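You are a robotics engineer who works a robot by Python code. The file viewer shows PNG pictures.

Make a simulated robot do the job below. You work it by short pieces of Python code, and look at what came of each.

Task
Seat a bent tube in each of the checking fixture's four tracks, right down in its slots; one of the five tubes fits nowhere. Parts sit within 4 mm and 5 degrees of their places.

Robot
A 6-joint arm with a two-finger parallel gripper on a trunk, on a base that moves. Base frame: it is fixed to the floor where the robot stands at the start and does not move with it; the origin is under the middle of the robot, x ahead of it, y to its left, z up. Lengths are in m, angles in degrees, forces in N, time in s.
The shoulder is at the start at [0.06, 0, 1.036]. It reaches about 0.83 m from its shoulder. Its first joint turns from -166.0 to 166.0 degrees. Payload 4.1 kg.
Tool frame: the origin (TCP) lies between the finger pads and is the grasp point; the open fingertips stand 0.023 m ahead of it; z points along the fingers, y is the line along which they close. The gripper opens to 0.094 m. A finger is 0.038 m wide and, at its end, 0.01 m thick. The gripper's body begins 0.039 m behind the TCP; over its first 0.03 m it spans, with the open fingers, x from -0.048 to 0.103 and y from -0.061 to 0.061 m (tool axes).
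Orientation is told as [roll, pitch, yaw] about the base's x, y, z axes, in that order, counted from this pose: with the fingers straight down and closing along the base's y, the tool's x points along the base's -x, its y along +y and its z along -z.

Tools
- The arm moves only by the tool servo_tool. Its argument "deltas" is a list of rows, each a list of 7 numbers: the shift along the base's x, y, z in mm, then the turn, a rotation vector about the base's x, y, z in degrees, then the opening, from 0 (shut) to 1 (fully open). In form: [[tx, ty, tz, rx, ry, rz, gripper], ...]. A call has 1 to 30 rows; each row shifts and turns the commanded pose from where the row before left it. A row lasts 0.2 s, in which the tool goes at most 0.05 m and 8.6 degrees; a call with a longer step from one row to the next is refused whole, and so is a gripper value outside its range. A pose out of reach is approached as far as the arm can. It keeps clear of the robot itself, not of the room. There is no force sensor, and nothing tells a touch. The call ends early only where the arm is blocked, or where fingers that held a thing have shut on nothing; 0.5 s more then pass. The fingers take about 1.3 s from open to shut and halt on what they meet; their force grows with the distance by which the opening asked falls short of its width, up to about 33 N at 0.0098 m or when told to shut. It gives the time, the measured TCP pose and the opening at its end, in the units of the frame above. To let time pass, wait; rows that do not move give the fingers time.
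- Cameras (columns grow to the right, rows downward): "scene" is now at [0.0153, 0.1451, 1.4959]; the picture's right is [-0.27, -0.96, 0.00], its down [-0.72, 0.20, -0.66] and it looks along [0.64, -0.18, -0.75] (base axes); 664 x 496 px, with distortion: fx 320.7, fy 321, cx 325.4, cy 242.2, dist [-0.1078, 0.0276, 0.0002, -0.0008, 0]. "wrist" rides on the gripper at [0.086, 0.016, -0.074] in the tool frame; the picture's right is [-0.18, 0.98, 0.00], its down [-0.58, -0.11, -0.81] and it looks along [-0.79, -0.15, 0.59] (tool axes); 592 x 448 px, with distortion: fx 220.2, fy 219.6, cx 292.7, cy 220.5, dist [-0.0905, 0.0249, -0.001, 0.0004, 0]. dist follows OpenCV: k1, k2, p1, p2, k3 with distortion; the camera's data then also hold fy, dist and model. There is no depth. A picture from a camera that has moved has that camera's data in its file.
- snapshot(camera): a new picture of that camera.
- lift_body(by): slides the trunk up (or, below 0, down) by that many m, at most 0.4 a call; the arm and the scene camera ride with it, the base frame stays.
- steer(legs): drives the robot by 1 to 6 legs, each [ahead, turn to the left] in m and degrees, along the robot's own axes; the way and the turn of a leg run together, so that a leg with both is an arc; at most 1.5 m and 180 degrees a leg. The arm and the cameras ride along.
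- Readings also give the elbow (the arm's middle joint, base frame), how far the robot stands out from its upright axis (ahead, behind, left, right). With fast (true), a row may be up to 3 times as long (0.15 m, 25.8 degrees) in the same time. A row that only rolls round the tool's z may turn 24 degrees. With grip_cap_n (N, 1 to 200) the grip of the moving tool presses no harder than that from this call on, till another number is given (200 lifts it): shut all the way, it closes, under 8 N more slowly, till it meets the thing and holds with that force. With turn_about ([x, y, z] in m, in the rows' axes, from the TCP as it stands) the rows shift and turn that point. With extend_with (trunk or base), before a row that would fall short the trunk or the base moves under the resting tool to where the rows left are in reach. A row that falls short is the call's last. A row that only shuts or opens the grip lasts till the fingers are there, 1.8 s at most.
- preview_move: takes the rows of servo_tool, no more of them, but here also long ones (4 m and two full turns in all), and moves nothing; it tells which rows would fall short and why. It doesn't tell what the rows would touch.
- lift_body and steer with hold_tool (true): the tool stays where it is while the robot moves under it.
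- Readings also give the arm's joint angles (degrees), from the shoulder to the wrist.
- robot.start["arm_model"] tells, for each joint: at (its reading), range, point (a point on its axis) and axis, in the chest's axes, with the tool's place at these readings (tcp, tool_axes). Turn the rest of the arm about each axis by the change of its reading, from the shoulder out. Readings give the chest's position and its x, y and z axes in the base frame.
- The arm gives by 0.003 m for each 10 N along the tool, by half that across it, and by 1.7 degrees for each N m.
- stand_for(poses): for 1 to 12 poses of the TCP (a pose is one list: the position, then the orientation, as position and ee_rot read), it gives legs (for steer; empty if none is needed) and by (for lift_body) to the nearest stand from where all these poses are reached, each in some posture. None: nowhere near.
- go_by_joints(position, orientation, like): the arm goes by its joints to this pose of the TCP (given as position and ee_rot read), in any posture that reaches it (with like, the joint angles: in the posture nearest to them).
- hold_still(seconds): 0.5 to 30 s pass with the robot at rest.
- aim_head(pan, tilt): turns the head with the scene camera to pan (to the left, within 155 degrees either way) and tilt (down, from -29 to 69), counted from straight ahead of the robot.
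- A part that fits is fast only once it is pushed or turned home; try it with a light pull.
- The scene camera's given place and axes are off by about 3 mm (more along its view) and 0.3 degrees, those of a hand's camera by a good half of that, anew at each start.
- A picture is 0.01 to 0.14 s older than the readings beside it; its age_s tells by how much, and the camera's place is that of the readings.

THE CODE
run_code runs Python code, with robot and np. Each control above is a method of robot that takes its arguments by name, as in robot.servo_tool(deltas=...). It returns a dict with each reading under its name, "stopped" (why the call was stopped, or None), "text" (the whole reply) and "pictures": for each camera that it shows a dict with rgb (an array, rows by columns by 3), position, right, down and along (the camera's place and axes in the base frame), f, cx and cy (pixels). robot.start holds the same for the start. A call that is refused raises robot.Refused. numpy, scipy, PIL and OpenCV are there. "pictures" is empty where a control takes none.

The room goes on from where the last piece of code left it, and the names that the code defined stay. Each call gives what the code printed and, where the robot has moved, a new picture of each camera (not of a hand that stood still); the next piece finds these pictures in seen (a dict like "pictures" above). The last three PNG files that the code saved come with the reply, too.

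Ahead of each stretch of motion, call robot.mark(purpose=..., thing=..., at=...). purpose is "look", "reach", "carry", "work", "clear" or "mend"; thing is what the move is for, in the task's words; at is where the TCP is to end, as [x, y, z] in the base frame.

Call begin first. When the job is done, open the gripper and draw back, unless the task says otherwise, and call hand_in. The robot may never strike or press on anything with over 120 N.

Request:
begin()

```text
The code runs in /workdir/runs/start0.
time: 0.0
position: [0.3585, -0.2353, 1.1002]
ee_rot: [0.0, 0.0, 0.0]
width: 0.0941
joint angles: [38.5, 2.5, 0.0, 105.4, 0.0, 72.2, -38.5]
elbow: [0.1009, -0.033, 1.3446]
trunk travel left (down, up): [-0.466, 0.124]
robot x, y, heading: [0.0016, 0.0015, -0.1]
stands out: [0.411, 0.255, 0.274, 0.298]
chest position: [-0.0017, -0.0009, 1.0363]
chest axes: [[1.0, 0.0, 0.0], [0.0, 1.0, 0.0], [0.0, 0.0, 1.0]]
head pan, tilt: [-15.8, 48.6]
at 0 s; pictures: scene, wrist
```

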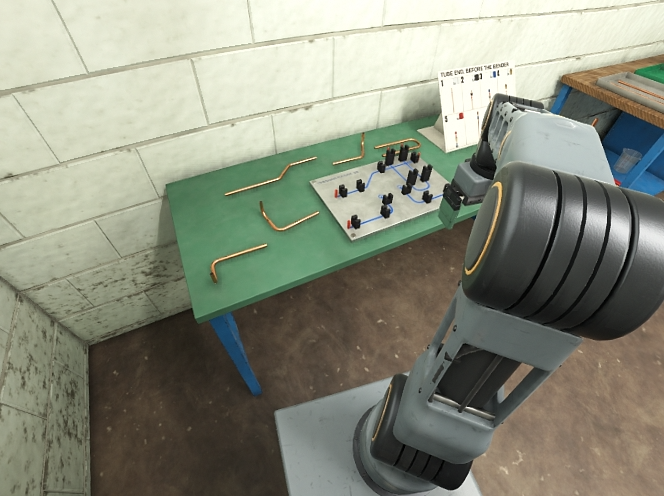

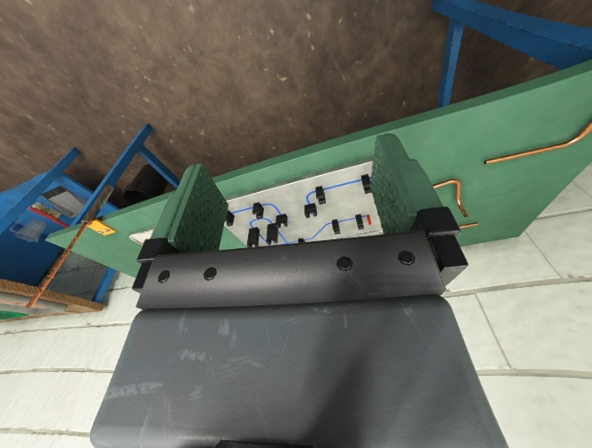

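```python
import cv2
from PIL import Image
S=robot.start
for k,v in S.items():
    if k!='pictures': print(k,v)
for c,p in S['pictures'].items():
    print(c,{k:v for k,v in p.items() if k!='rgb'})
def crop(p,box,s,name):
    im=Image.fromarray(p['rgb'] if isinstance(p,dict) else p).crop(box)
    im=im.resize((im.width*s,im.height*s),Image.LANCZOS); im.save(name)
crop(S['pictures']['scene'],(290,120,470,250),7,'a.png')
crop(S['pictures']['scene'],(410,45,530,165),8,'b.png')
crop(S['pictures']['scene'],(180,120,380,300),6,'c.png')
```

```text
stopped None
text time: 0.0
position: [0.3585, -0.2353, 1.1002]
ee_rot: [0.0, 0.0, 0.0]
width: 0.0941
joint angles: [38.5, 2.5, 0.0, 105.4, 0.0, 72.2, -38.5]
elbow: [0.1009, -0.033, 1.3446]
trunk travel left (down, up): [-0.466, 0.124]
robot x, y, heading: [0.0016, 0.0015, -0.1]
stands out: [0.411, 0.255, 0.274, 0.298]
chest position: [-0.0017, -0.0009, 1.0363]
chest axes: [[1.0, 0.0, 0.0], [0.0, 1.0, 0.0], [0.0, 0.0, 1.0]]
head pan, tilt: [-15.8, 48.6]
time 0.0
position [0.3585, -0.2353, 1.1002]
ee_rot [0.0, 0.0, 0.0]
width 0.0941
joint angles [38.5, 2.5, 0.0, 105.4, 0.0, 72.2, -38.5]
elbow [0.1009, -0.033, 1.3446]
trunk travel left (down, up) [-0.466, 0.124]
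robot x, y, heading [0.0016, 0.0015, -0.1]
stands out [0.411, 0.255, 0.274, 0.298]
chest position [-0.0017, -0.0009, 1.0363]
chest axes [[1.0, 0.0, 0.0], [0.0, 1.0, 0.0], [0.0, 0.0, 1.0]]
head pan, tilt [-15.8, 48.6]
arm_model {'at': [38.47, 2.45, 0.0, 105.36, 0.0, 72.19, -38.47], 'range': [[-164.0, 164.0], [-84.0, 118.0], [0.0, 0.0], [2.0, 147.0], [-164.0, 164.0], [-115.0, 115.0], [-172.0, 172.0]], 'point': [[0.06, 0.0, -0.1608], [0.06, 0.0, 0.0001], [0.0632, -0.0025, 0.0936], [0.0988, -0.0308, 0.3104], [0.1878, -0.1016, 0.3119], [0.3586, -0.2372, 0.2419], [0.3586, -0.2372, 0.1719]], 'axis': [[0.0, 0.0, -1.0], [0.6221, 0.783, 0.0], [0.0, 0.0, 0.0], [0.6221, 0.783, 0.0], [0.7454, -0.5923, -0.3058], [0.6221, 0.783, 0.0], [0.0, 0.0, -1.0]], 'slides': [False, False, False, False, False, False, False], 'tcp': [0.3586, -0.2372, 0.0649], 'tool_axes': [[-1.0, -0.0001, 0.0], [-0.0001, 1.0, 0.0], [0.0, 0.0, -1.0]]}
scene {'position': array([0.0153, 0.1451, 1.4959]), 'right': array([-0.2721, -0.9623,  0.    ]), 'down': array([-0.7217,  0.2041, -0.6614]), 'along': array([ 0.6364, -0.18  , -0.75  ]), 'f': 320.7, 'cx': 325.4, 'cy': 242.2, 'fy': 321.0, 'dist': array([-0.1078,  0.0276,  0.0002, -0.0008,  0.    ]), 'model': 'radial', 'age_s': 0.024}
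wrist {'position': array([ 0.2725, -0.2214,  1.1765]), 'right': array([0.1842, 0.9829, 0.    ]), 'down': array([ 0.5808, -0.1088,  0.8067]), 'along': array([ 0.7929, -0.1487, -0.5909]), 'f': 220.2, 'cx': 292.7, 'cy': 220.5, 'fy': 219.6, 'dist': array([-0.0905,  0.0249, -0.001 ,  0.0004,  0.    ]), 'model': 'radial', 'age_s': 0.041}
at 0 s; pictures: a.png, b.png, c.png
```

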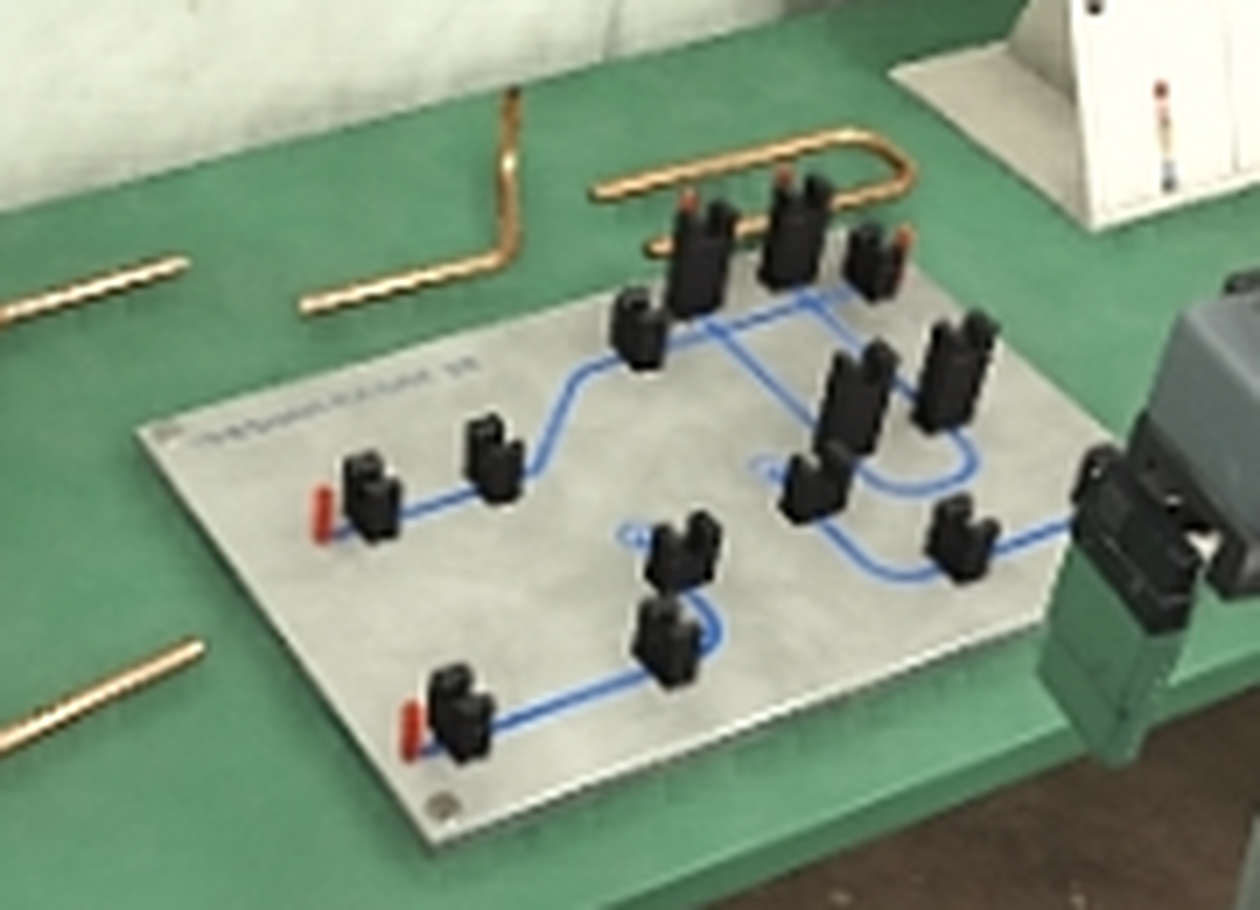

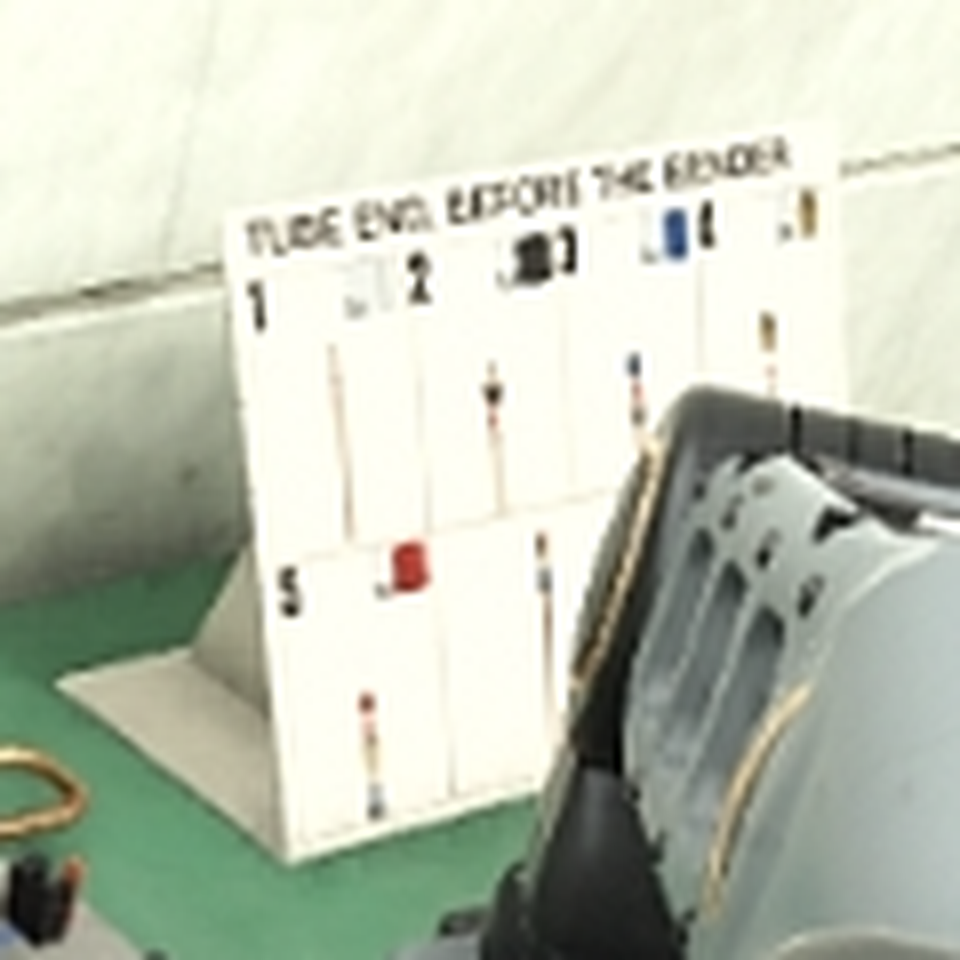

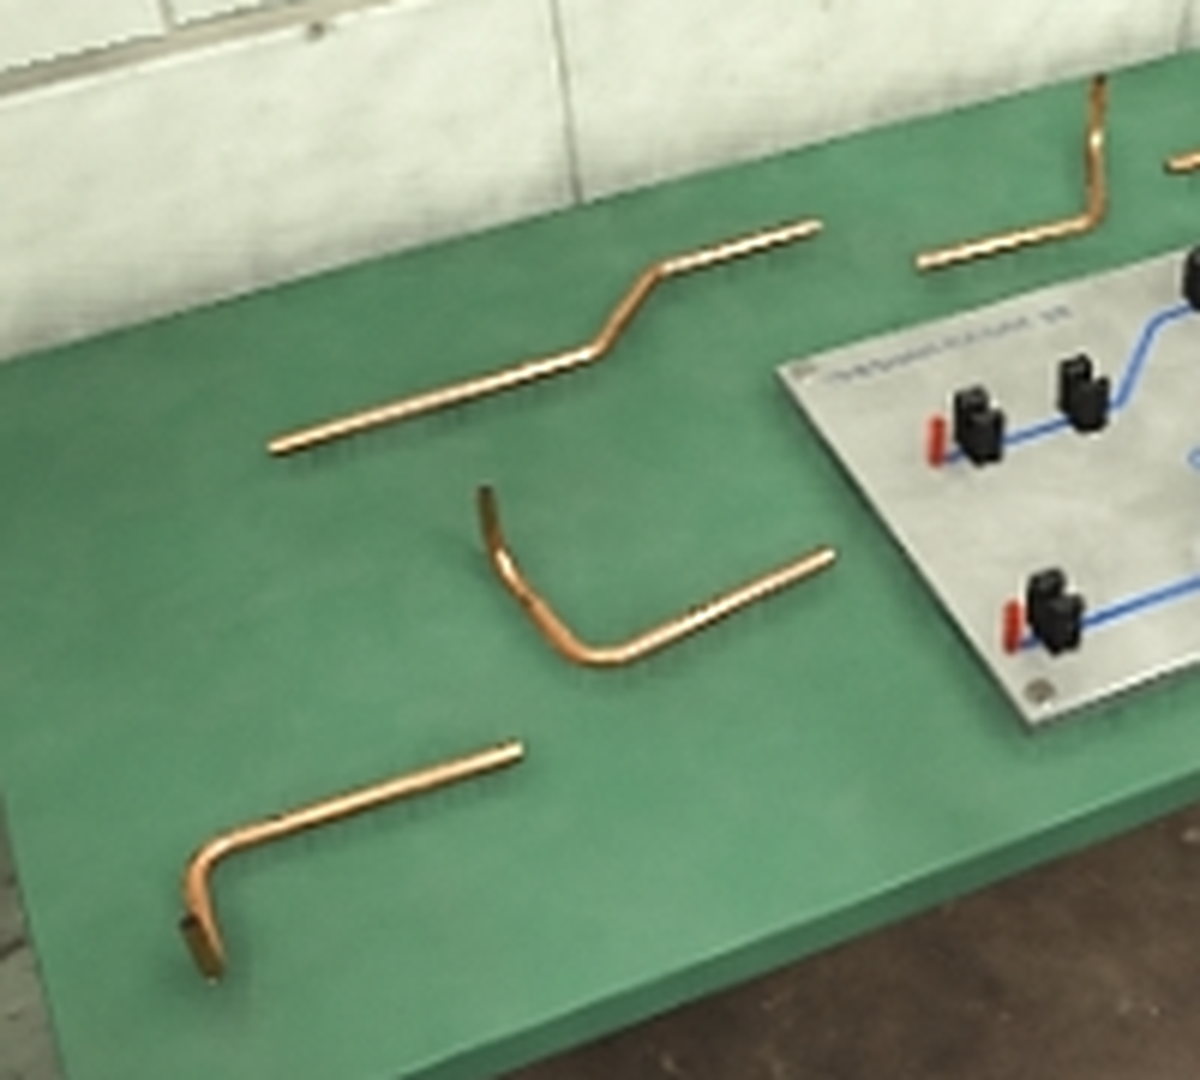

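```python
from scipy.spatial.transform import Rotation as Rot
from scipy.optimize import least_squares
def Kof(p): return np.array([[p['f'],0,p['cx']],[0,p['fy'],p['cy']],[0,0,1.]])
def Rof(p):
    M=np.array([p['right'],p['down'],p['along']],float)
    u,s,vt=np.linalg.svd(M); return u@vt
def proj(p,X):
    X=np.asarray(X,float); sh=X.shape[:-1]; X=X.reshape(-1,3)
    c=(X-p['position'])@Rof(p).T
    x=c[:,0]/c[:,2]; y=c[:,1]/c[:,2]
    k1,k2,p1,p2,k3=p['dist']; r2=x*x+y*y
    d=1+k1*r2+k2*r2*r2+k3*r2**3
    xd=x*d+2*p1*x*y+p2*(r2+2*x*x); yd=y*d+p1*(r2+2*y*y)+2*p2*x*y
    o=np.stack([p['f']*xd+p['cx'],p['fy']*yd+p['cy']],-1)
    o[c[:,2]<=0]=-1e4
    return o.reshape(sh+(2,))
def ray(p,uv):
    uv=np.asarray(uv,float).reshape(-1,1,2)
    n=cv2.undistortPointsIter(uv,Kof(p),np.array(p['dist']),None,None,(3,100,1e-10)).reshape(-1,2)
    d=np.c_[n,np.ones(len(n))]@Rof(p)
    return d/np.linalg.norm(d,axis=1,keepdims=True)
def onz(p,uv,z):
    d=ray(p,uv); t=(z-p['position'][2])/d[:,2]
    return p['position']+d*t[:,None]
def tri(obs):
    A=np.zeros((3,3));b=np.zeros(3)
    for p,uv in obs:
        d=ray(p,uv)[0]; M=np.eye(3)-np.outer(d,d); A+=M;b+=M@p['position']
    X=np.linalg.solve(A,b)
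    return X,[np.round(proj(p,X)-uv,1) for p,uv in obs]
def snap(cam,n=8):
    ps=[robot.snapshot(camera=cam)['pictures'][cam] for i in range(n)]
    p=dict(ps[-1]); p['f32']=np.mean([q['rgb'].astype(np.float32) for q in ps],0); p['rgb']=np.clip(p['f32']+.5,0,255).astype(np.uint8)
    return p
from PIL import ImageDraw
def gcrop(p,box,s,name,step=10,pts=None,gamma=1.0,lines=None):
    a=p['rgb']
    if gamma!=1: a=(255*(a/255.)**gamma).astype(np.uint8)
    im=Image.fromarray(a).crop(box)
    im=im.resize((im.width*s,im.height*s),Image.BICUBIC)
    d=ImageDraw.Draw(im)
    for x in range((box[0]//step+1)*step,box[2],step):
        X=(x-box[0]+.5)*s; d.line([(X,0),(X,8)],fill=(255,255,0)); d.text((X-8,10),str(x),fill=(255,0,255))
        for y in range((box[1]//step+1)*step,box[3],step):
            Y=(y-box[1]+.5)*s; d.rectangle([X-1,Y-1,X,Y],fill=(255,0,255))
    for y in range((box[1]//step+1)*step,box[3],step):
        Y=(y-box[1]+.5)*s; d.line([(0,Y),(8,Y)],fill=(255,255,0)); d.text((10,Y-5),str(y),fill=(255,0,255))
    if pts is not None:
        for u,v in pts:
            X=(u-box[0]+.5)*s;Y=(v-box[1]+.5)*s; d.ellipse([X-2,Y-2,X+2,Y+2],fill=(0,255,255))
    if lines is not None:
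        for L in lines:
            d.line([((u-box[0]+.5)*s,(v-box[1]+.5)*s) for u,v in L],fill=(0,255,255))
    im.save(name)
s0=snap('scene',12); w0=snap('wrist',12)
print({k:v for k,v in s0.items() if k not in('rgb','f32')}, robot.snapshot(camera='scene')['text'])
gcrop(s0,(300,130,460,250),8,'a.png')
gcrop(w0,(210,150,400,260),7,'b.png')
gcrop(w0,(410,100,592,250),6,'c.png')
```

```text
{'position': array([0.0153, 0.1451, 1.4959]), 'right': array([-0.2721, -0.9623,  0.    ]), 'down': array([-0.7217,  0.2041, -0.6614]), 'along': array([ 0.6364, -0.18  , -0.75  ]), 'f': 320.7, 'cx': 325.4, 'cy': 242.2, 'fy': 321.0, 'dist': array([-0.1078,  0.0276,  0.0002, -0.0008,  0.    ]), 'model': 'radial', 'age_s': 0.024} taken
at 0 s; pictures: a.png, b.png, c.png
```

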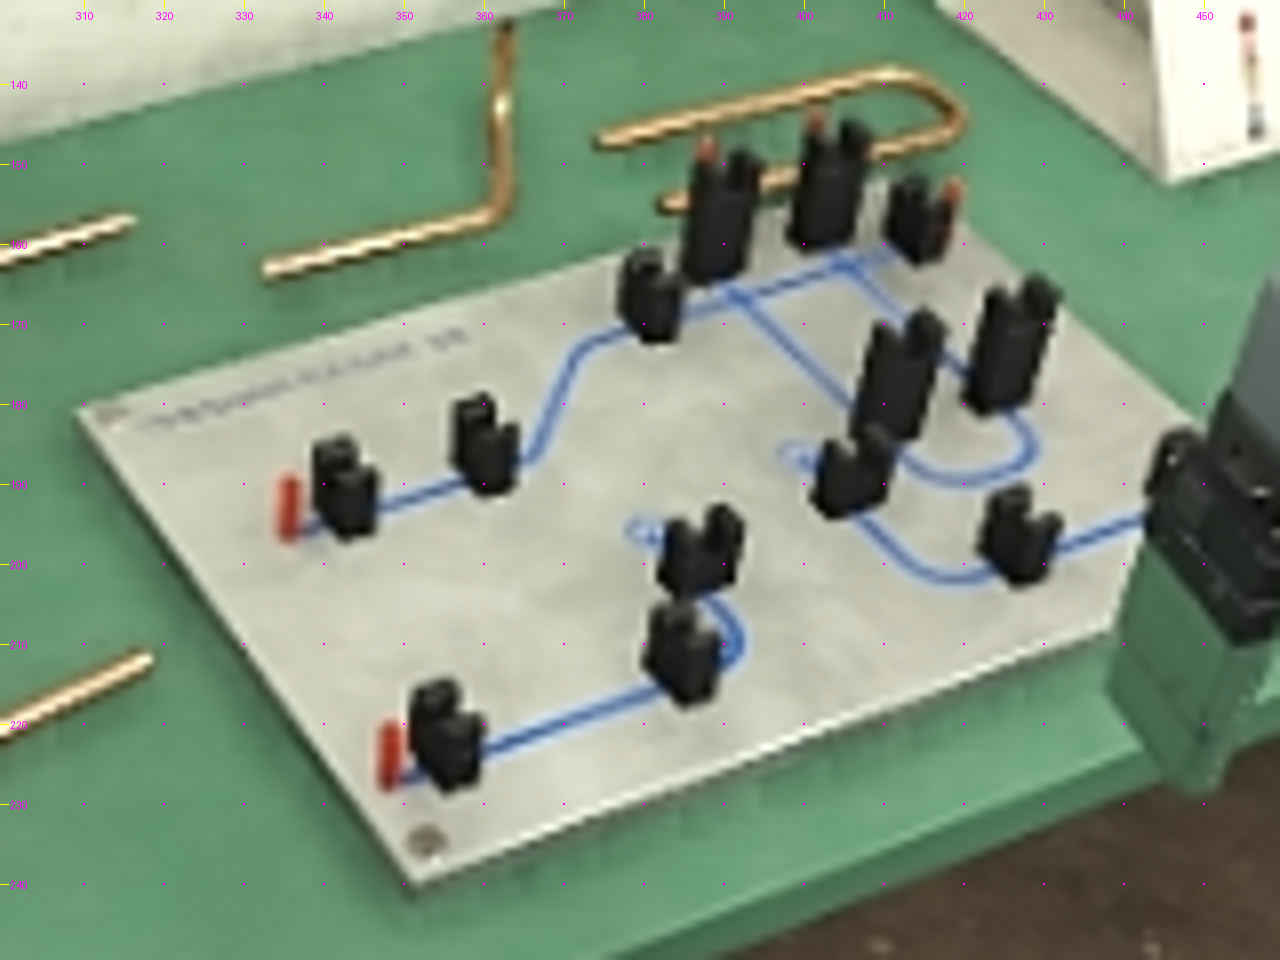

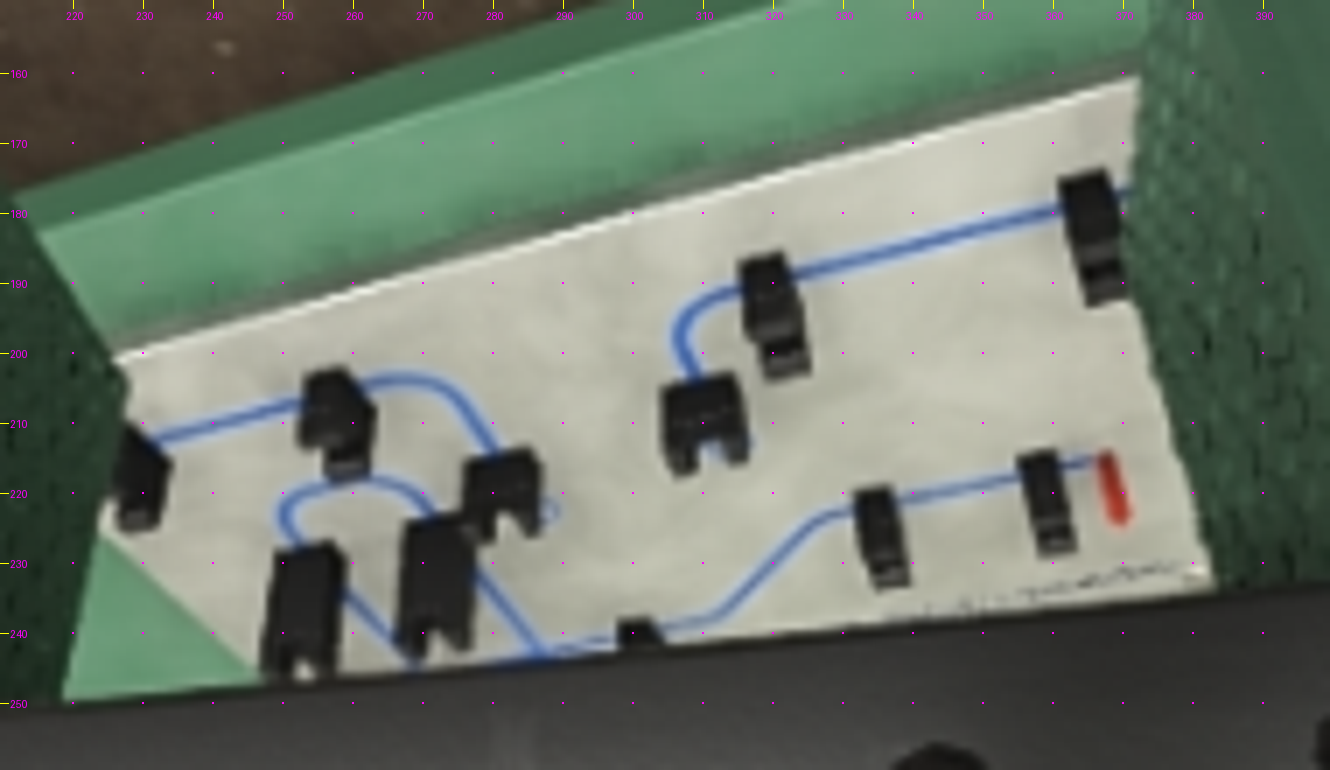

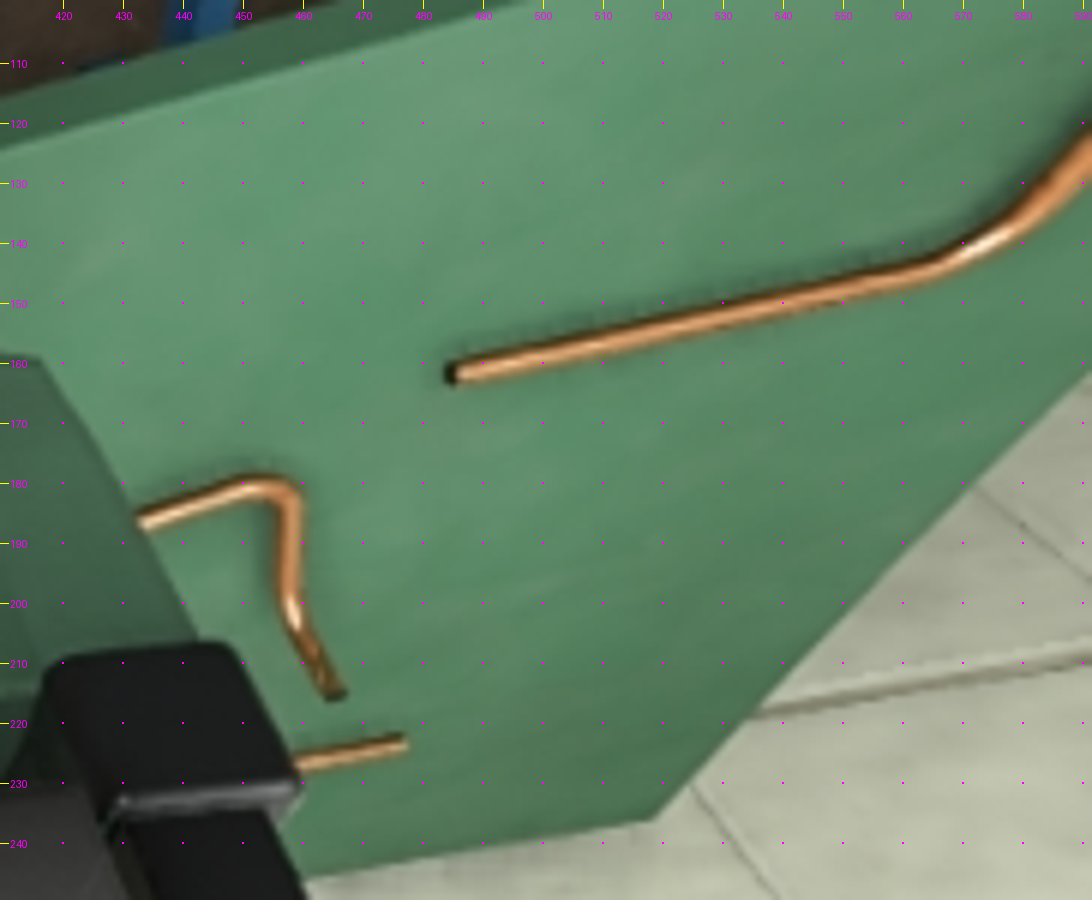

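```python
print('pin base',tri([(s0,(335.6,196.5)),(w0,(367.3,215))]))
print('pin top',tri([(s0,(335.8,189.3)),(w0,(369.4,223.8))]))
print('circle',tri([(s0,(398.8,186.1)),(w0,(287.2,222.6))]))
print('cross',tri([(s0,(391.7,166.7)),(w0,(286.8,242.8))]))
print('bend',tri([(s0,(365.8,186.8)),(w0,(326.5,223.7))]))
print('A end',tri([(s0,(266.4,244.3)),(w0,(484.5,161.9))]))
print('Z end',tri([(s0,(224.6,194.2)),(w0,(477.2,223.2))]))
print('B top',tri([(s0,(260.5,201.2)),(w0,(465.3,215.5))]))
print('table corner',tri([(s0,(166,184)),(w0,(518.4,236))]))
def ortho(p,z,xr,yr,res,name=None,grid=0.05):
    # up=+x, right=-y
    xs=np.arange(xr[1],xr[0],-res); ys=np.arange(yr[1],yr[0],-res)
    X=np.stack(np.broadcast_arrays(xs[:,None],ys[None,:],z),-1)
    uv=proj(p,X).astype(np.float32)
    o=cv2.remap(p['rgb'],uv[...,0],uv[...,1],cv2.INTER_CUBIC)
    if name:
        im=Image.fromarray(o); d=ImageDraw.Draw(im)
        for x in np.arange(np.ceil(xr[0]/grid)*grid,xr[1],grid):
            r=(xr[1]-x)/res; d.text((2,r-5),'%.3f'%x,fill=(255,0,255))
            for y in np.arange(np.ceil(yr[0]/grid)*grid,yr[1],grid):
                c=(yr[1]-y)/res; d.rectangle([c-1,r-1,c+1,r+1],fill=(255,0,255))
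        for y in np.arange(np.ceil(yr[0]/grid)*grid,yr[1],grid):
            c=(yr[1]-y)/res; d.text((c-12,2),'%.3f'%y,fill=(255,0,255))
        im.save(name)
    return o
```

```text
pin base (array([ 0.78178921, -0.10640793,  0.8073152 ]), [array([-0. ,  0.2]), array([-0. ,  0.2])])
pin top (array([ 0.7824927 , -0.10655412,  0.83688366]), [array([-0. ,  0.2]), array([-0. ,  0.3])])
circle (array([ 0.7793349 , -0.33276444,  0.80481577]), [array([-0. ,  0.2]), array([-0. ,  0.2])])
cross (array([ 0.8945231 , -0.35795041,  0.80248673]), [array([ 0. , -0.1]), array([ 0. , -0.1])])
bend (array([ 0.80457434, -0.22095739,  0.80573789]), [array([-0. ,  0.2]), array([-0. ,  0.2])])
A end (array([0.64177567, 0.14422718, 0.80030155]), [array([0.1, 0.6]), array([-0.1,  0.8])])
Z end (array([0.90139157, 0.24723293, 0.80108048]), [array([-0. ,  0.7]), array([-0.1,  0.8])])
B top (array([0.77462249, 0.13541199, 0.84989339]), [array([0. , 0.6]), array([-0.1,  0.7])])
table corner (array([1.02890973, 0.45134996, 0.79537906]), [array([-0. ,  0.7]), array([-0.1,  0.7])])
at 0 s; pictures: none, as the robot has not moved
```

```python
ortho(s0,0.802,(0.45,1.15),(-0.75,0.45),0.0009,'a.png');
ortho(s0,0.805,(0.58,1.12),(-0.6,0.0),0.0005,'b.png');
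```

```text
at 0 s; pictures: a.png, b.png
```

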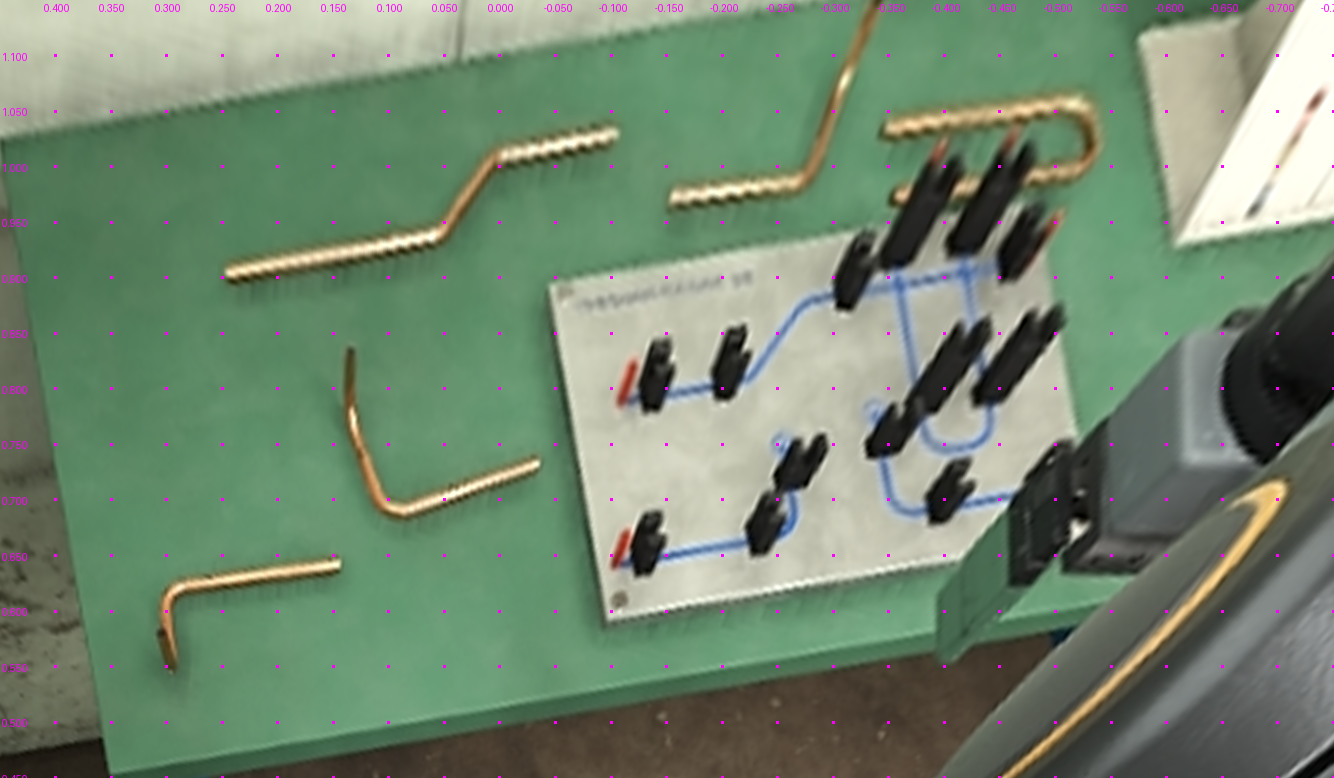

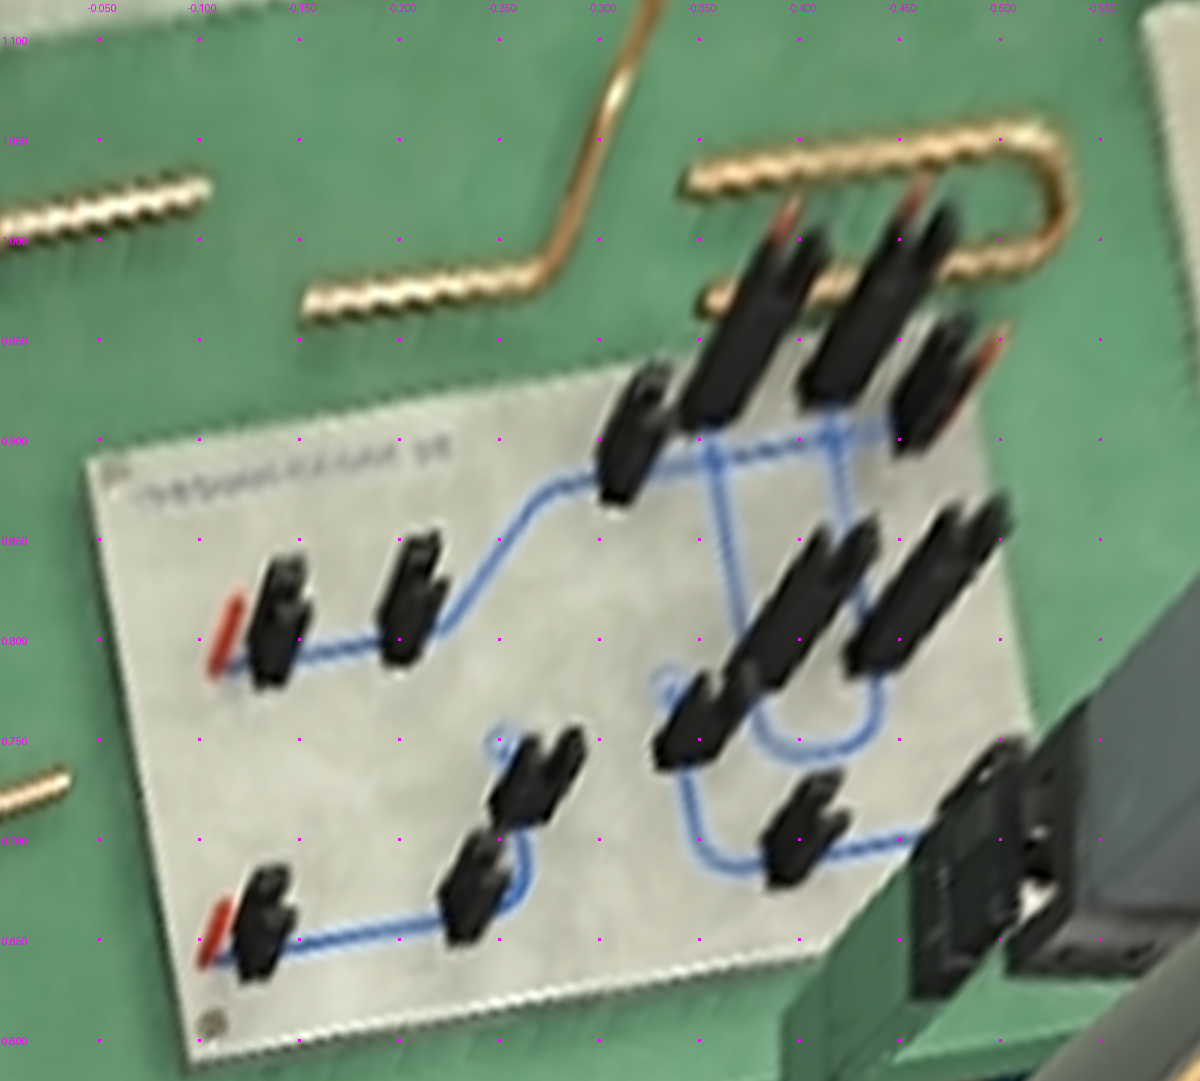

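```python
for z in (0.6,0.65,0.7,0.75,0.8,0.85,0.875):
    print(z,onz(s0,[(275,411),(390,379),(289,494),(470,472),(481,495)],z)[:,:2].round(3).tolist(), proj(s0,[0.06,0,z]).round())
gcrop(s0,(250,340,520,496),4,'a.png',step=20)
poses=[[0.63,0.24,0.81,0,0,-82],[0.70,0.05,0.81,0,0,-70],[0.97,0.03,0.81,0,0,-35],[0.98,-0.43,0.81,0,0,-82],[0.655,-0.185,0.83,0,0,100],[0.695,-0.44,0.83,0,0,-80],[0.84,-0.247,0.83,0,0,145],[0.85,-0.365,0.86,0,0,10]]
print(robot.stand_for(poses=poses)['text'])
for q in poses: print(robot.stand_for(poses=[q])['text'])
```

```text
0.6 [[0.249, 0.215], [0.244, -0.105], [0.06, 0.218], [-0.022, -0.204], [-0.071, -0.205]] [379. 465.]
0.65 [[0.236, 0.211], [0.231, -0.091], [0.058, 0.214], [-0.019, -0.184], [-0.066, -0.185]] [382. 462.]
0.7 [[0.223, 0.207], [0.219, -0.077], [0.055, 0.21], [-0.017, -0.165], [-0.061, -0.166]] [385. 460.]
0.75 [[0.21, 0.203], [0.206, -0.063], [0.053, 0.206], [-0.015, -0.145], [-0.056, -0.146]] [389. 457.]
0.8 [[0.197, 0.199], [0.193, -0.049], [0.05, 0.202], [-0.013, -0.126], [-0.051, -0.127]] [393. 453.]
0.85 [[0.183, 0.196], [0.18, -0.035], [0.048, 0.198], [-0.011, -0.106], [-0.047, -0.107]] [397. 449.]
0.875 [[0.177, 0.194], [0.174, -0.028], [0.047, 0.196], [-0.01, -0.097], [-0.044, -0.097]] [400. 447.]
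legs: [[0.0, -31.0], [0.4373, 0.0], [0.0, 31.0]]
by: 0.1
legs: [[0.0, 45.0], [0.1061, 0.0], [0.0, -45.0]]
by: 0.0
legs: [[0.15, 0.0]]
by: 0.0
legs: [[0.45, 0.0]]
by: 0.1
legs: [[0.0, -33.7], [0.5408, 0.0], [0.0, 33.7]]
by: 0.1
legs: [[0.15, 0.0]]
by: 0.0
legs: [[0.0, -33.7], [0.2704, 0.0], [0.0, 33.7]]
by: 0.0
legs: [[0.0, -26.6], [0.3354, 0.0], [0.0, 26.6]]
by: 0.0
legs: [[0.0, -36.9], [0.375, 0.0], [0.0, 36.9]]
by: 0.0
at 0 s; pictures: scene, wrist, a.png
```

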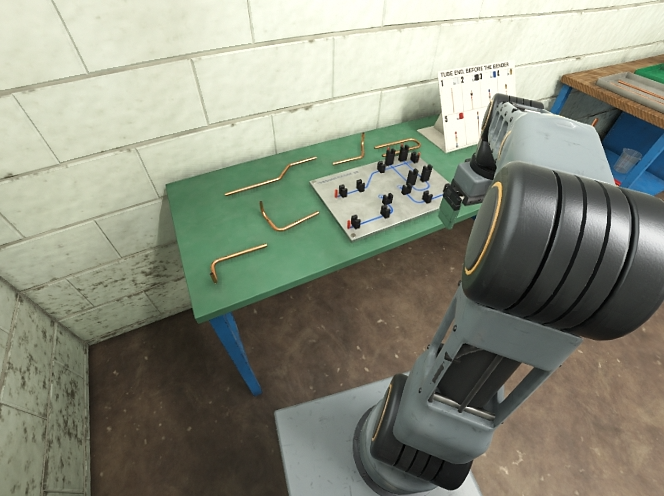

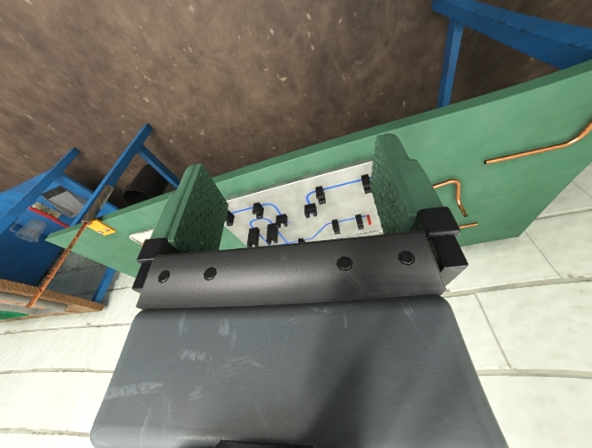

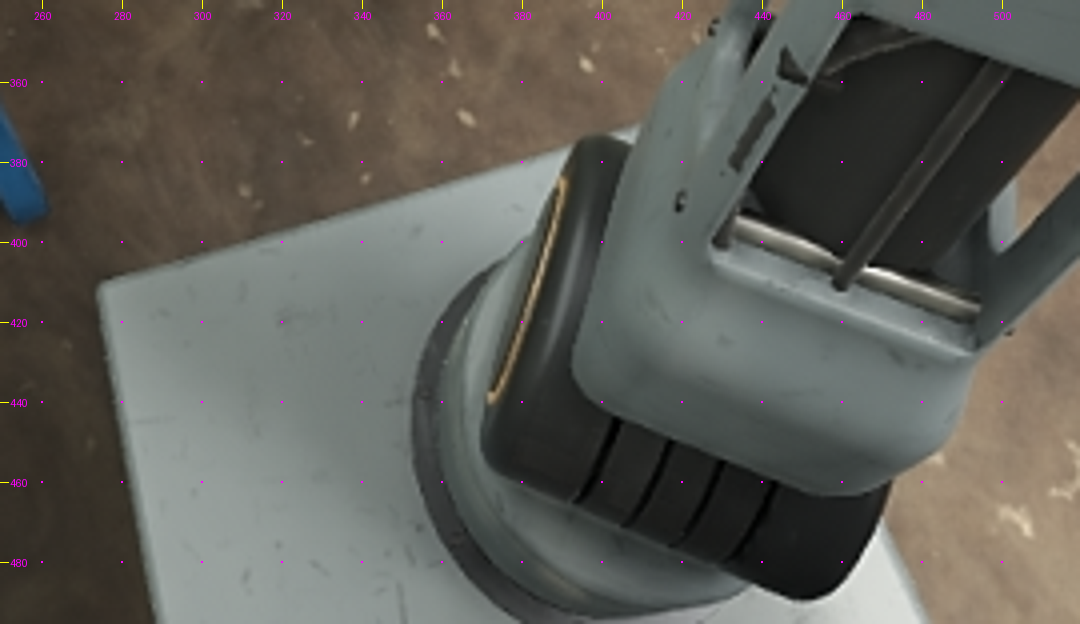

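```python
robot.mark(purpose="look",thing="room between the robot and the bench",at=[0.3585,-0.2353,1.1002])
r=robot.aim_head(pan=-15.8,tilt=66)
print(r['text'])
s1=snap('scene',8); print({k:v for k,v in s1.items() if k not in('rgb','f32')})
gcrop(s1,(200,240,560,496),3,'a.png',step=20)
```

```text
time: 1.2
position: [0.3585, -0.2353, 1.1002]
ee_rot: [0.0, 0.0, 0.0]
width: 0.0941
joint angles: [38.5, 2.5, 0.0, 105.4, 0.0, 72.2, -38.5]
elbow: [0.1009, -0.033, 1.3446]
trunk travel left (down, up): [-0.466, 0.124]
robot x, y, heading: [0.0016, 0.0015, -0.1]
stands out: [0.411, 0.255, 0.275, 0.298]
chest position: [-0.0017, -0.0009, 1.0363]
chest axes: [[1.0, 0.0, 0.0], [0.0, 1.0, 0.0], [0.0, 0.0, 1.0]]
head pan, tilt: [-15.8, 65.9]
{'position': array([-0.0028,  0.1502,  1.4749]), 'right': array([-0.2721, -0.9623,  0.    ]), 'down': array([-0.8786,  0.2484, -0.4078]), 'along': array([ 0.3924, -0.111 , -0.9131]), 'f': 320.7, 'cx': 325.4, 'cy': 242.2, 'fy': 321.0, 'dist': array([-0.1078,  0.0276,  0.0002, -0.0008,  0.    ]), 'model': 'radial', 'age_s': 0.024}
at 1 s; pictures: scene, wrist, a.png
```

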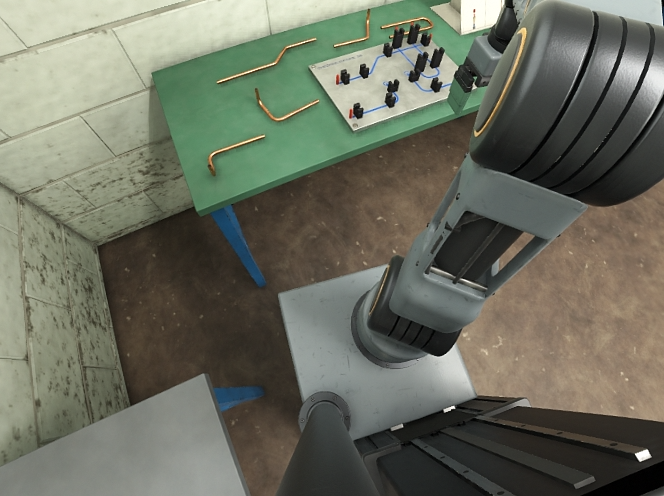

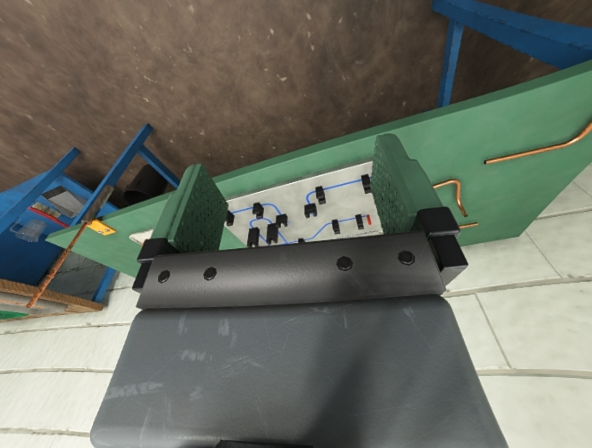

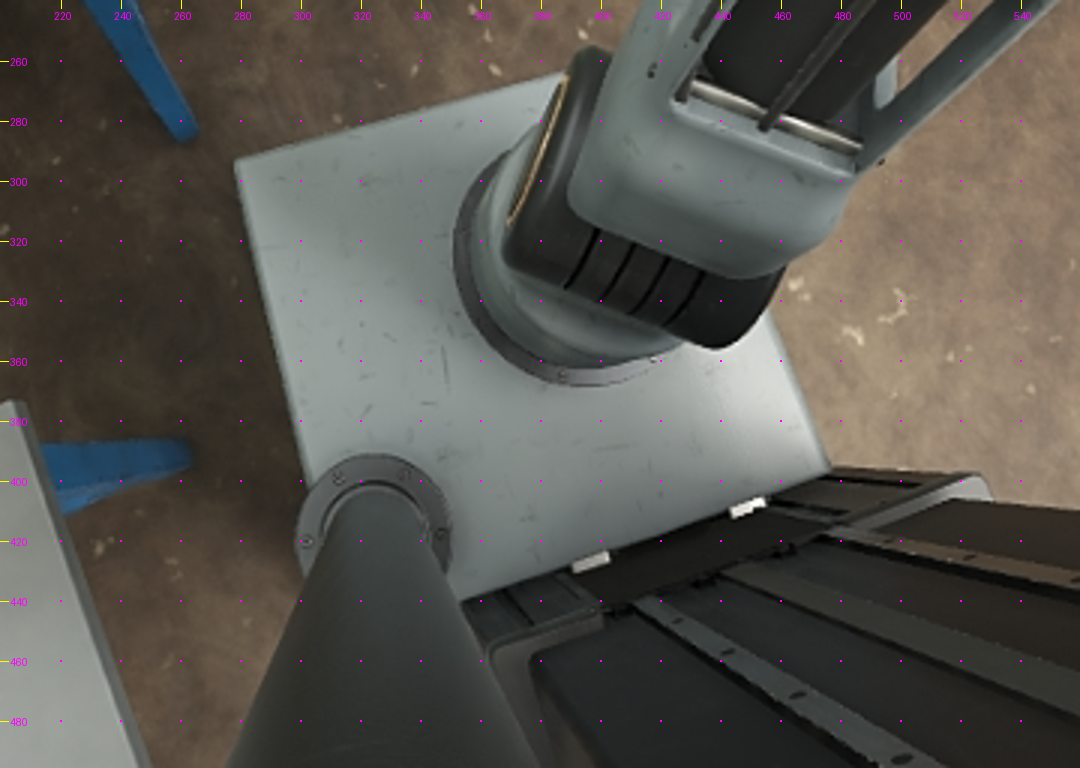

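```python
AM=S['arm_model']; q0=np.array(AM['at']); PTS=np.array(AM['point']); AX=np.array(AM['axis']); RNG=np.array(AM['range'])
T0R=np.array(AM['tool_axes']).T; T0p=np.array(AM['tcp'])
RD=np.diag([-1.,1,-1])
def Rtool(rpy): return Rot.from_euler('xyz',rpy,degrees=True).as_matrix()@RD
def fk(q):
    R=np.eye(3);t=np.zeros(3)
    for i in range(7):
        if i==2: continue
        a=AX[i]/np.linalg.norm(AX[i]); Ri=Rot.from_rotvec(a*np.radians(q[i]-q0[i])).as_matrix()
        t=t+R@(PTS[i]-Ri@PTS[i]); R=R@Ri
    return R@T0p+t,R@T0R
L1=np.linalg.norm(PTS[3]-PTS[1]); L2=np.linalg.norm(PTS[5]-PTS[3]); print(L1,L2)
def ik(p,R,chest,head,qs=None):
    H=Rot.from_euler('z',head,degrees=True).as_matrix()
    pc=H.T@(np.array(p)-chest); Rc=H.T@R
    idx=[0,1,3,4,5,6]
    if qs is None:
        az=np.degrees(np.arctan2(pc[1],pc[0]-0.06)); yaw=np.degrees(np.arctan2(-Rc[1,0],-Rc[0,0]))
        qs=np.array([-az,40,0,80,0,60,np.clip((az-yaw+180)%360-180,-171,171)])
    def f(x):
        q=np.zeros(7);q[idx]=x; a,b=fk(q)
        return np.r_[(a-pc)*1000,Rot.from_matrix(b@Rc.T).as_rotvec()*300]
    s=least_squares(f,np.clip(qs[idx],RNG[idx,0]+.01,RNG[idx,1]-.01),bounds=(RNG[idx,0],RNG[idx,1]))
    q=np.zeros(7);q[idx]=s.x
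    return q,np.linalg.norm(s.fun)
edge=onz(s0,[(197,319),(300,281),(430,229)],0.797); print(edge)
P={'A':([0.63,0.235,0.821],98),'B':([0.705,0.05,0.821],-70),'Z':([0.972,0.028,0.821],-35),'U':([1.04,-0.45,0.821],98),'T1':([0.655,-0.185,0.845],-80),'T2':([0.695,-0.44,0.845],-80),'TZ':([0.84,-0.247,0.845],145),'TU':([0.84,-0.428,0.875],10)}
for ch in ([0.36,-0.25,1.036],[0.40,-0.25,1.136],[0.42,-0.25,1.136],[0.38,-0.27,1.09]):
    print(ch)
    for k,(p,y) in P.items():
        q,e=ik(p,Rtool([0,0,y]),np.array(ch),5); print('  ',k,q.round(),round(e,1))
```

```text
0.3142294862039526 0.338805622739647
[[ 0.45313551  0.3473192   0.797     ]
 [ 0.4957119   0.0786629   0.797     ]
 [ 0.57311533 -0.34466495  0.797     ]]
[0.36, -0.25, 1.036]
   A [-61.  49.   0.  86.   0.  45. -32.] 0.0
   B [-41.  35.   0. 115.   0.  30. 116.] 0.0
   Z [-21.  67.   0.  51.  -0.  62.  61.] 0.0
   U [  23.   87.    0.   13.    0.   80. -116.] 1.2
   T1 [ -9.  14.   0. 147.  -0.  20.  94.] 10.2
   T2 [ 40.  23.   0. 131.   0.  26.  45.] 0.0
   TZ [   5.   33.    0.  113.    0.   35. -145.] 0.0
   TU [ 29.  34.   0. 104.  -0.  43. -34.] 0.0
[0.4, -0.25, 1.136]
   A [-65.  61.   0.  85.  -0.  34. -28.] 0.0
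   B [-45.  49.   0. 116.  -0.  15. 120.] 0.0
   Z [-23.  72.   0.  61.  -0.  47.  63.] 0.0
   U [  24.   80.    0.   43.   -0.   57. -117.] 0.0
   T1 [-12.  40.   0. 147.  -0.  -5.  97.] 18.7
   T2 [ 45.  40.   0. 133.   0.   7.  40.] 0.0
   TZ [   5.   45.    0.  118.    0.   17. -145.] 0.0
   TU [ 31.  43.   0. 110.   0.  26. -36.] 0.0
[0.42, -0.25, 1.136]
   A [-68.  60.   0.  87.  -0.  33. -25.] 0.0
   B [-48.  48.   0. 118.   0.  14. 123.] 0.0
   Z [-24.  69.   0.  68.  -0.  44.  64.] 0.0
   U [  25.   75.    0.   53.   -0.   51. -118.] 0.0
   T1 [-14.  42.   0. 147.  -0.  -6.  99.] 33.3
   T2 [ 47.  39.   0. 136.  -0.   5.  38.] 0.0
   TZ [   5.   43.    0.  122.    0.   15. -145.] 0.0
   TU [ 32.  42.   0. 114.   0.  24. -37.] 0.0
[0.38, -0.27, 1.09]
   A [-64.  58.   0.  80.  -0.  42. -29.] 0.0
   B [-45.  44.   0. 112.   0.  24. 120.] 0.0
   Z [-24.  71.   0.  52.  -0.  56.  64.] 0.0
   U [  22.   78.    0.   40.   -0.   62. -115.] 0.0
   T1 [-15.  27.   0. 147.  -0.   7. 100.] 13.5
   T2 [ 39.  31.   0. 135.  -0.  14.  46.] 0.0
   TZ [   2.   39.    0.  116.    0.   25. -142.] 0.0
   TU [ 27.  38.   0. 110.   0.  33. -32.] 0.0
at 1 s; pictures: none, as the robot has not moved
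```

```python
print('side table',onz(s1,[(207,374),(249,495)],0.8).round(3),onz(s1,[(207,374),(249,495)],0.9).round(3), 'leg',onz(s1,[(263,392),(262,286)],0.0).round(3))
def roll(legs,st=(0,0,0)):
    x,y,h=st
    for a,t in legs:
        for i in range(100):
            h+=t/200; x+=a/100*np.cos(np.radians(h)); y+=a/100*np.sin(np.radians(h)); h+=t/200
    return np.array([x,y,h])
sol=least_squares(lambda v: roll([[0.08,v[0]],[v[1],0],[0.10,10-v[0]]])[:2]-[0.275,-0.275],[-55,0.25]); print(sol.x)
legs=[[0.08,round(sol.x[0],1)],[round(sol.x[1],3),0],[0.10,round(10-sol.x[0],1)]]; print(legs,roll(legs))
for k in ('A','B','T1','T2'):
    for dz in (0,0.1):
        p,y=P[k]; q,e=ik(np.array(p)+[0,0,dz],Rtool([0,0,y]),np.array([0.275,-0.275,1.036]),10); print('  ',k,q.round(),round(e,1))
```

```text
side table [[ 0.074  0.374  0.8  ]
 [-0.153  0.335  0.8  ]] [[ 0.063  0.341  0.9  ]
 [-0.131  0.307  0.9  ]] leg [[0.031 0.417 0.   ]
 [0.493 0.324 0.   ]]
[-58.42956424   0.23357086]
[[0.08, np.float64(-58.4)], [np.float64(0.234), 0], [0.1, np.float64(68.4)]] [ 0.27535463 -0.27526668 10.        ]
   A [-49.  59.   0.  67.  -0.  54. -39.] 0.0
   A [-49.  50.   0.  66.  -0.  64. -39.] 0.0
   B [-30.  44.   0.  96.   0.  40. 110.] 0.0
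   B [-30.  33.   0.  96.   0.  52. 110.] 0.0
   T1 [ -4.  23.   0. 132.   0.  25.  94.] 0.0
   T1 [ -4.   7.   0. 130.  -0.  43.  94.] 0.0
   T2 [ 36.  31.   0. 117.  -0.  33.  54.] 0.0
   T2 [ 36.  18.   0. 115.   0.  47.  54.] 0.0
at 1 s; pictures: none, as the robot has not moved
```

```python
robot.mark(purpose="reach",thing="bent tubes and checking fixture on the bench",at=[0.669,-0.445,1.10])
r=robot.steer(legs=[[0.08,-58.4],[0.234,0],[0.10,68.4]])
print(r['text'])
robot.mark(purpose="look",thing="tubes and checking fixture",at=r['position'])
r=robot.aim_head(pan=-3,tilt=54)
print(r['text']); st=r
s2=snap('scene',12); w2=snap('wrist',12)
print({k:v for k,v in s2.items() if k not in('rgb','f32')})
```

```text
time: 8.6
position: [0.6806, -0.4345, 1.1005]
ee_rot: [0.0, 0.0, 11.8]
width: 0.0941
joint angles: [38.5, 2.5, 0.0, 105.4, 0.0, 72.2, -38.5]
elbow: [0.3835, -0.289, 1.345]
trunk travel left (down, up): [-0.466, 0.124]
robot x, y, heading: [0.2812, -0.2754, 11.9]
stands out: [0.411, 0.257, 0.275, 0.298]
chest position: [0.28, -0.2756, 1.0344]
chest axes: [[0.9791, 0.2036, 0.0002], [-0.2036, 0.9791, 0.0], [-0.0002, -0.0001, 1.0]]
head pan, tilt: [-15.8, 65.9]
time: 9.8
position: [0.6805, -0.435, 1.1004]
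ee_rot: [-0.1, 0.0, 11.7]
width: 0.0941
joint angles: [38.5, 2.5, 0.0, 105.4, 0.0, 72.2, -38.5]
elbow: [0.3835, -0.289, 1.345]
trunk travel left (down, up): [-0.466, 0.124]
robot x, y, heading: [0.2811, -0.2755, 11.9]
stands out: [0.411, 0.257, 0.276, 0.298]
chest position: [0.2801, -0.2755, 1.0344]
chest axes: [[0.9793, 0.2023, 0.0], [-0.2023, 0.9793, 0.0], [0.0, 0.0, 1.0]]
head pan, tilt: [-2.9, 54.0]
{'position': array([ 0.2609, -0.1135,  1.4887]), 'right': array([ 0.1521, -0.9884,  0.    ]), 'down': array([-0.7999, -0.1231, -0.5874]), 'along': array([ 0.5805,  0.0893, -0.8093]), 'f': 320.7, 'cx': 325.4, 'cy': 242.2, 'fy': 321.0, 'dist': array([-0.1078,  0.0276,  0.0002, -0.0008,  0.    ]), 'model': 'radial', 'age_s': 0.037}
at 10 s; pictures: scene, wrist
```

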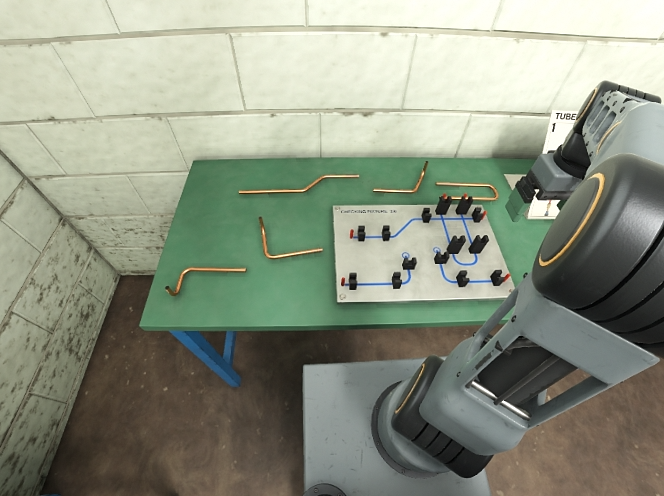

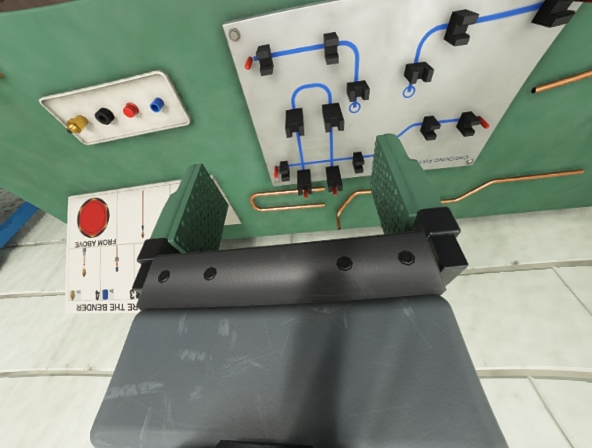

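```python
gcrop(s2,(328,180,522,310),7,'a.png',gamma=0.7)
gcrop(w2,(220,10,400,220),6,'b.png',gamma=0.6)
gcrop(w2,(390,0,592,175),6,'c.png',gamma=0.6)
```

```text
at 10 s; pictures: a.png, b.png, c.png
```

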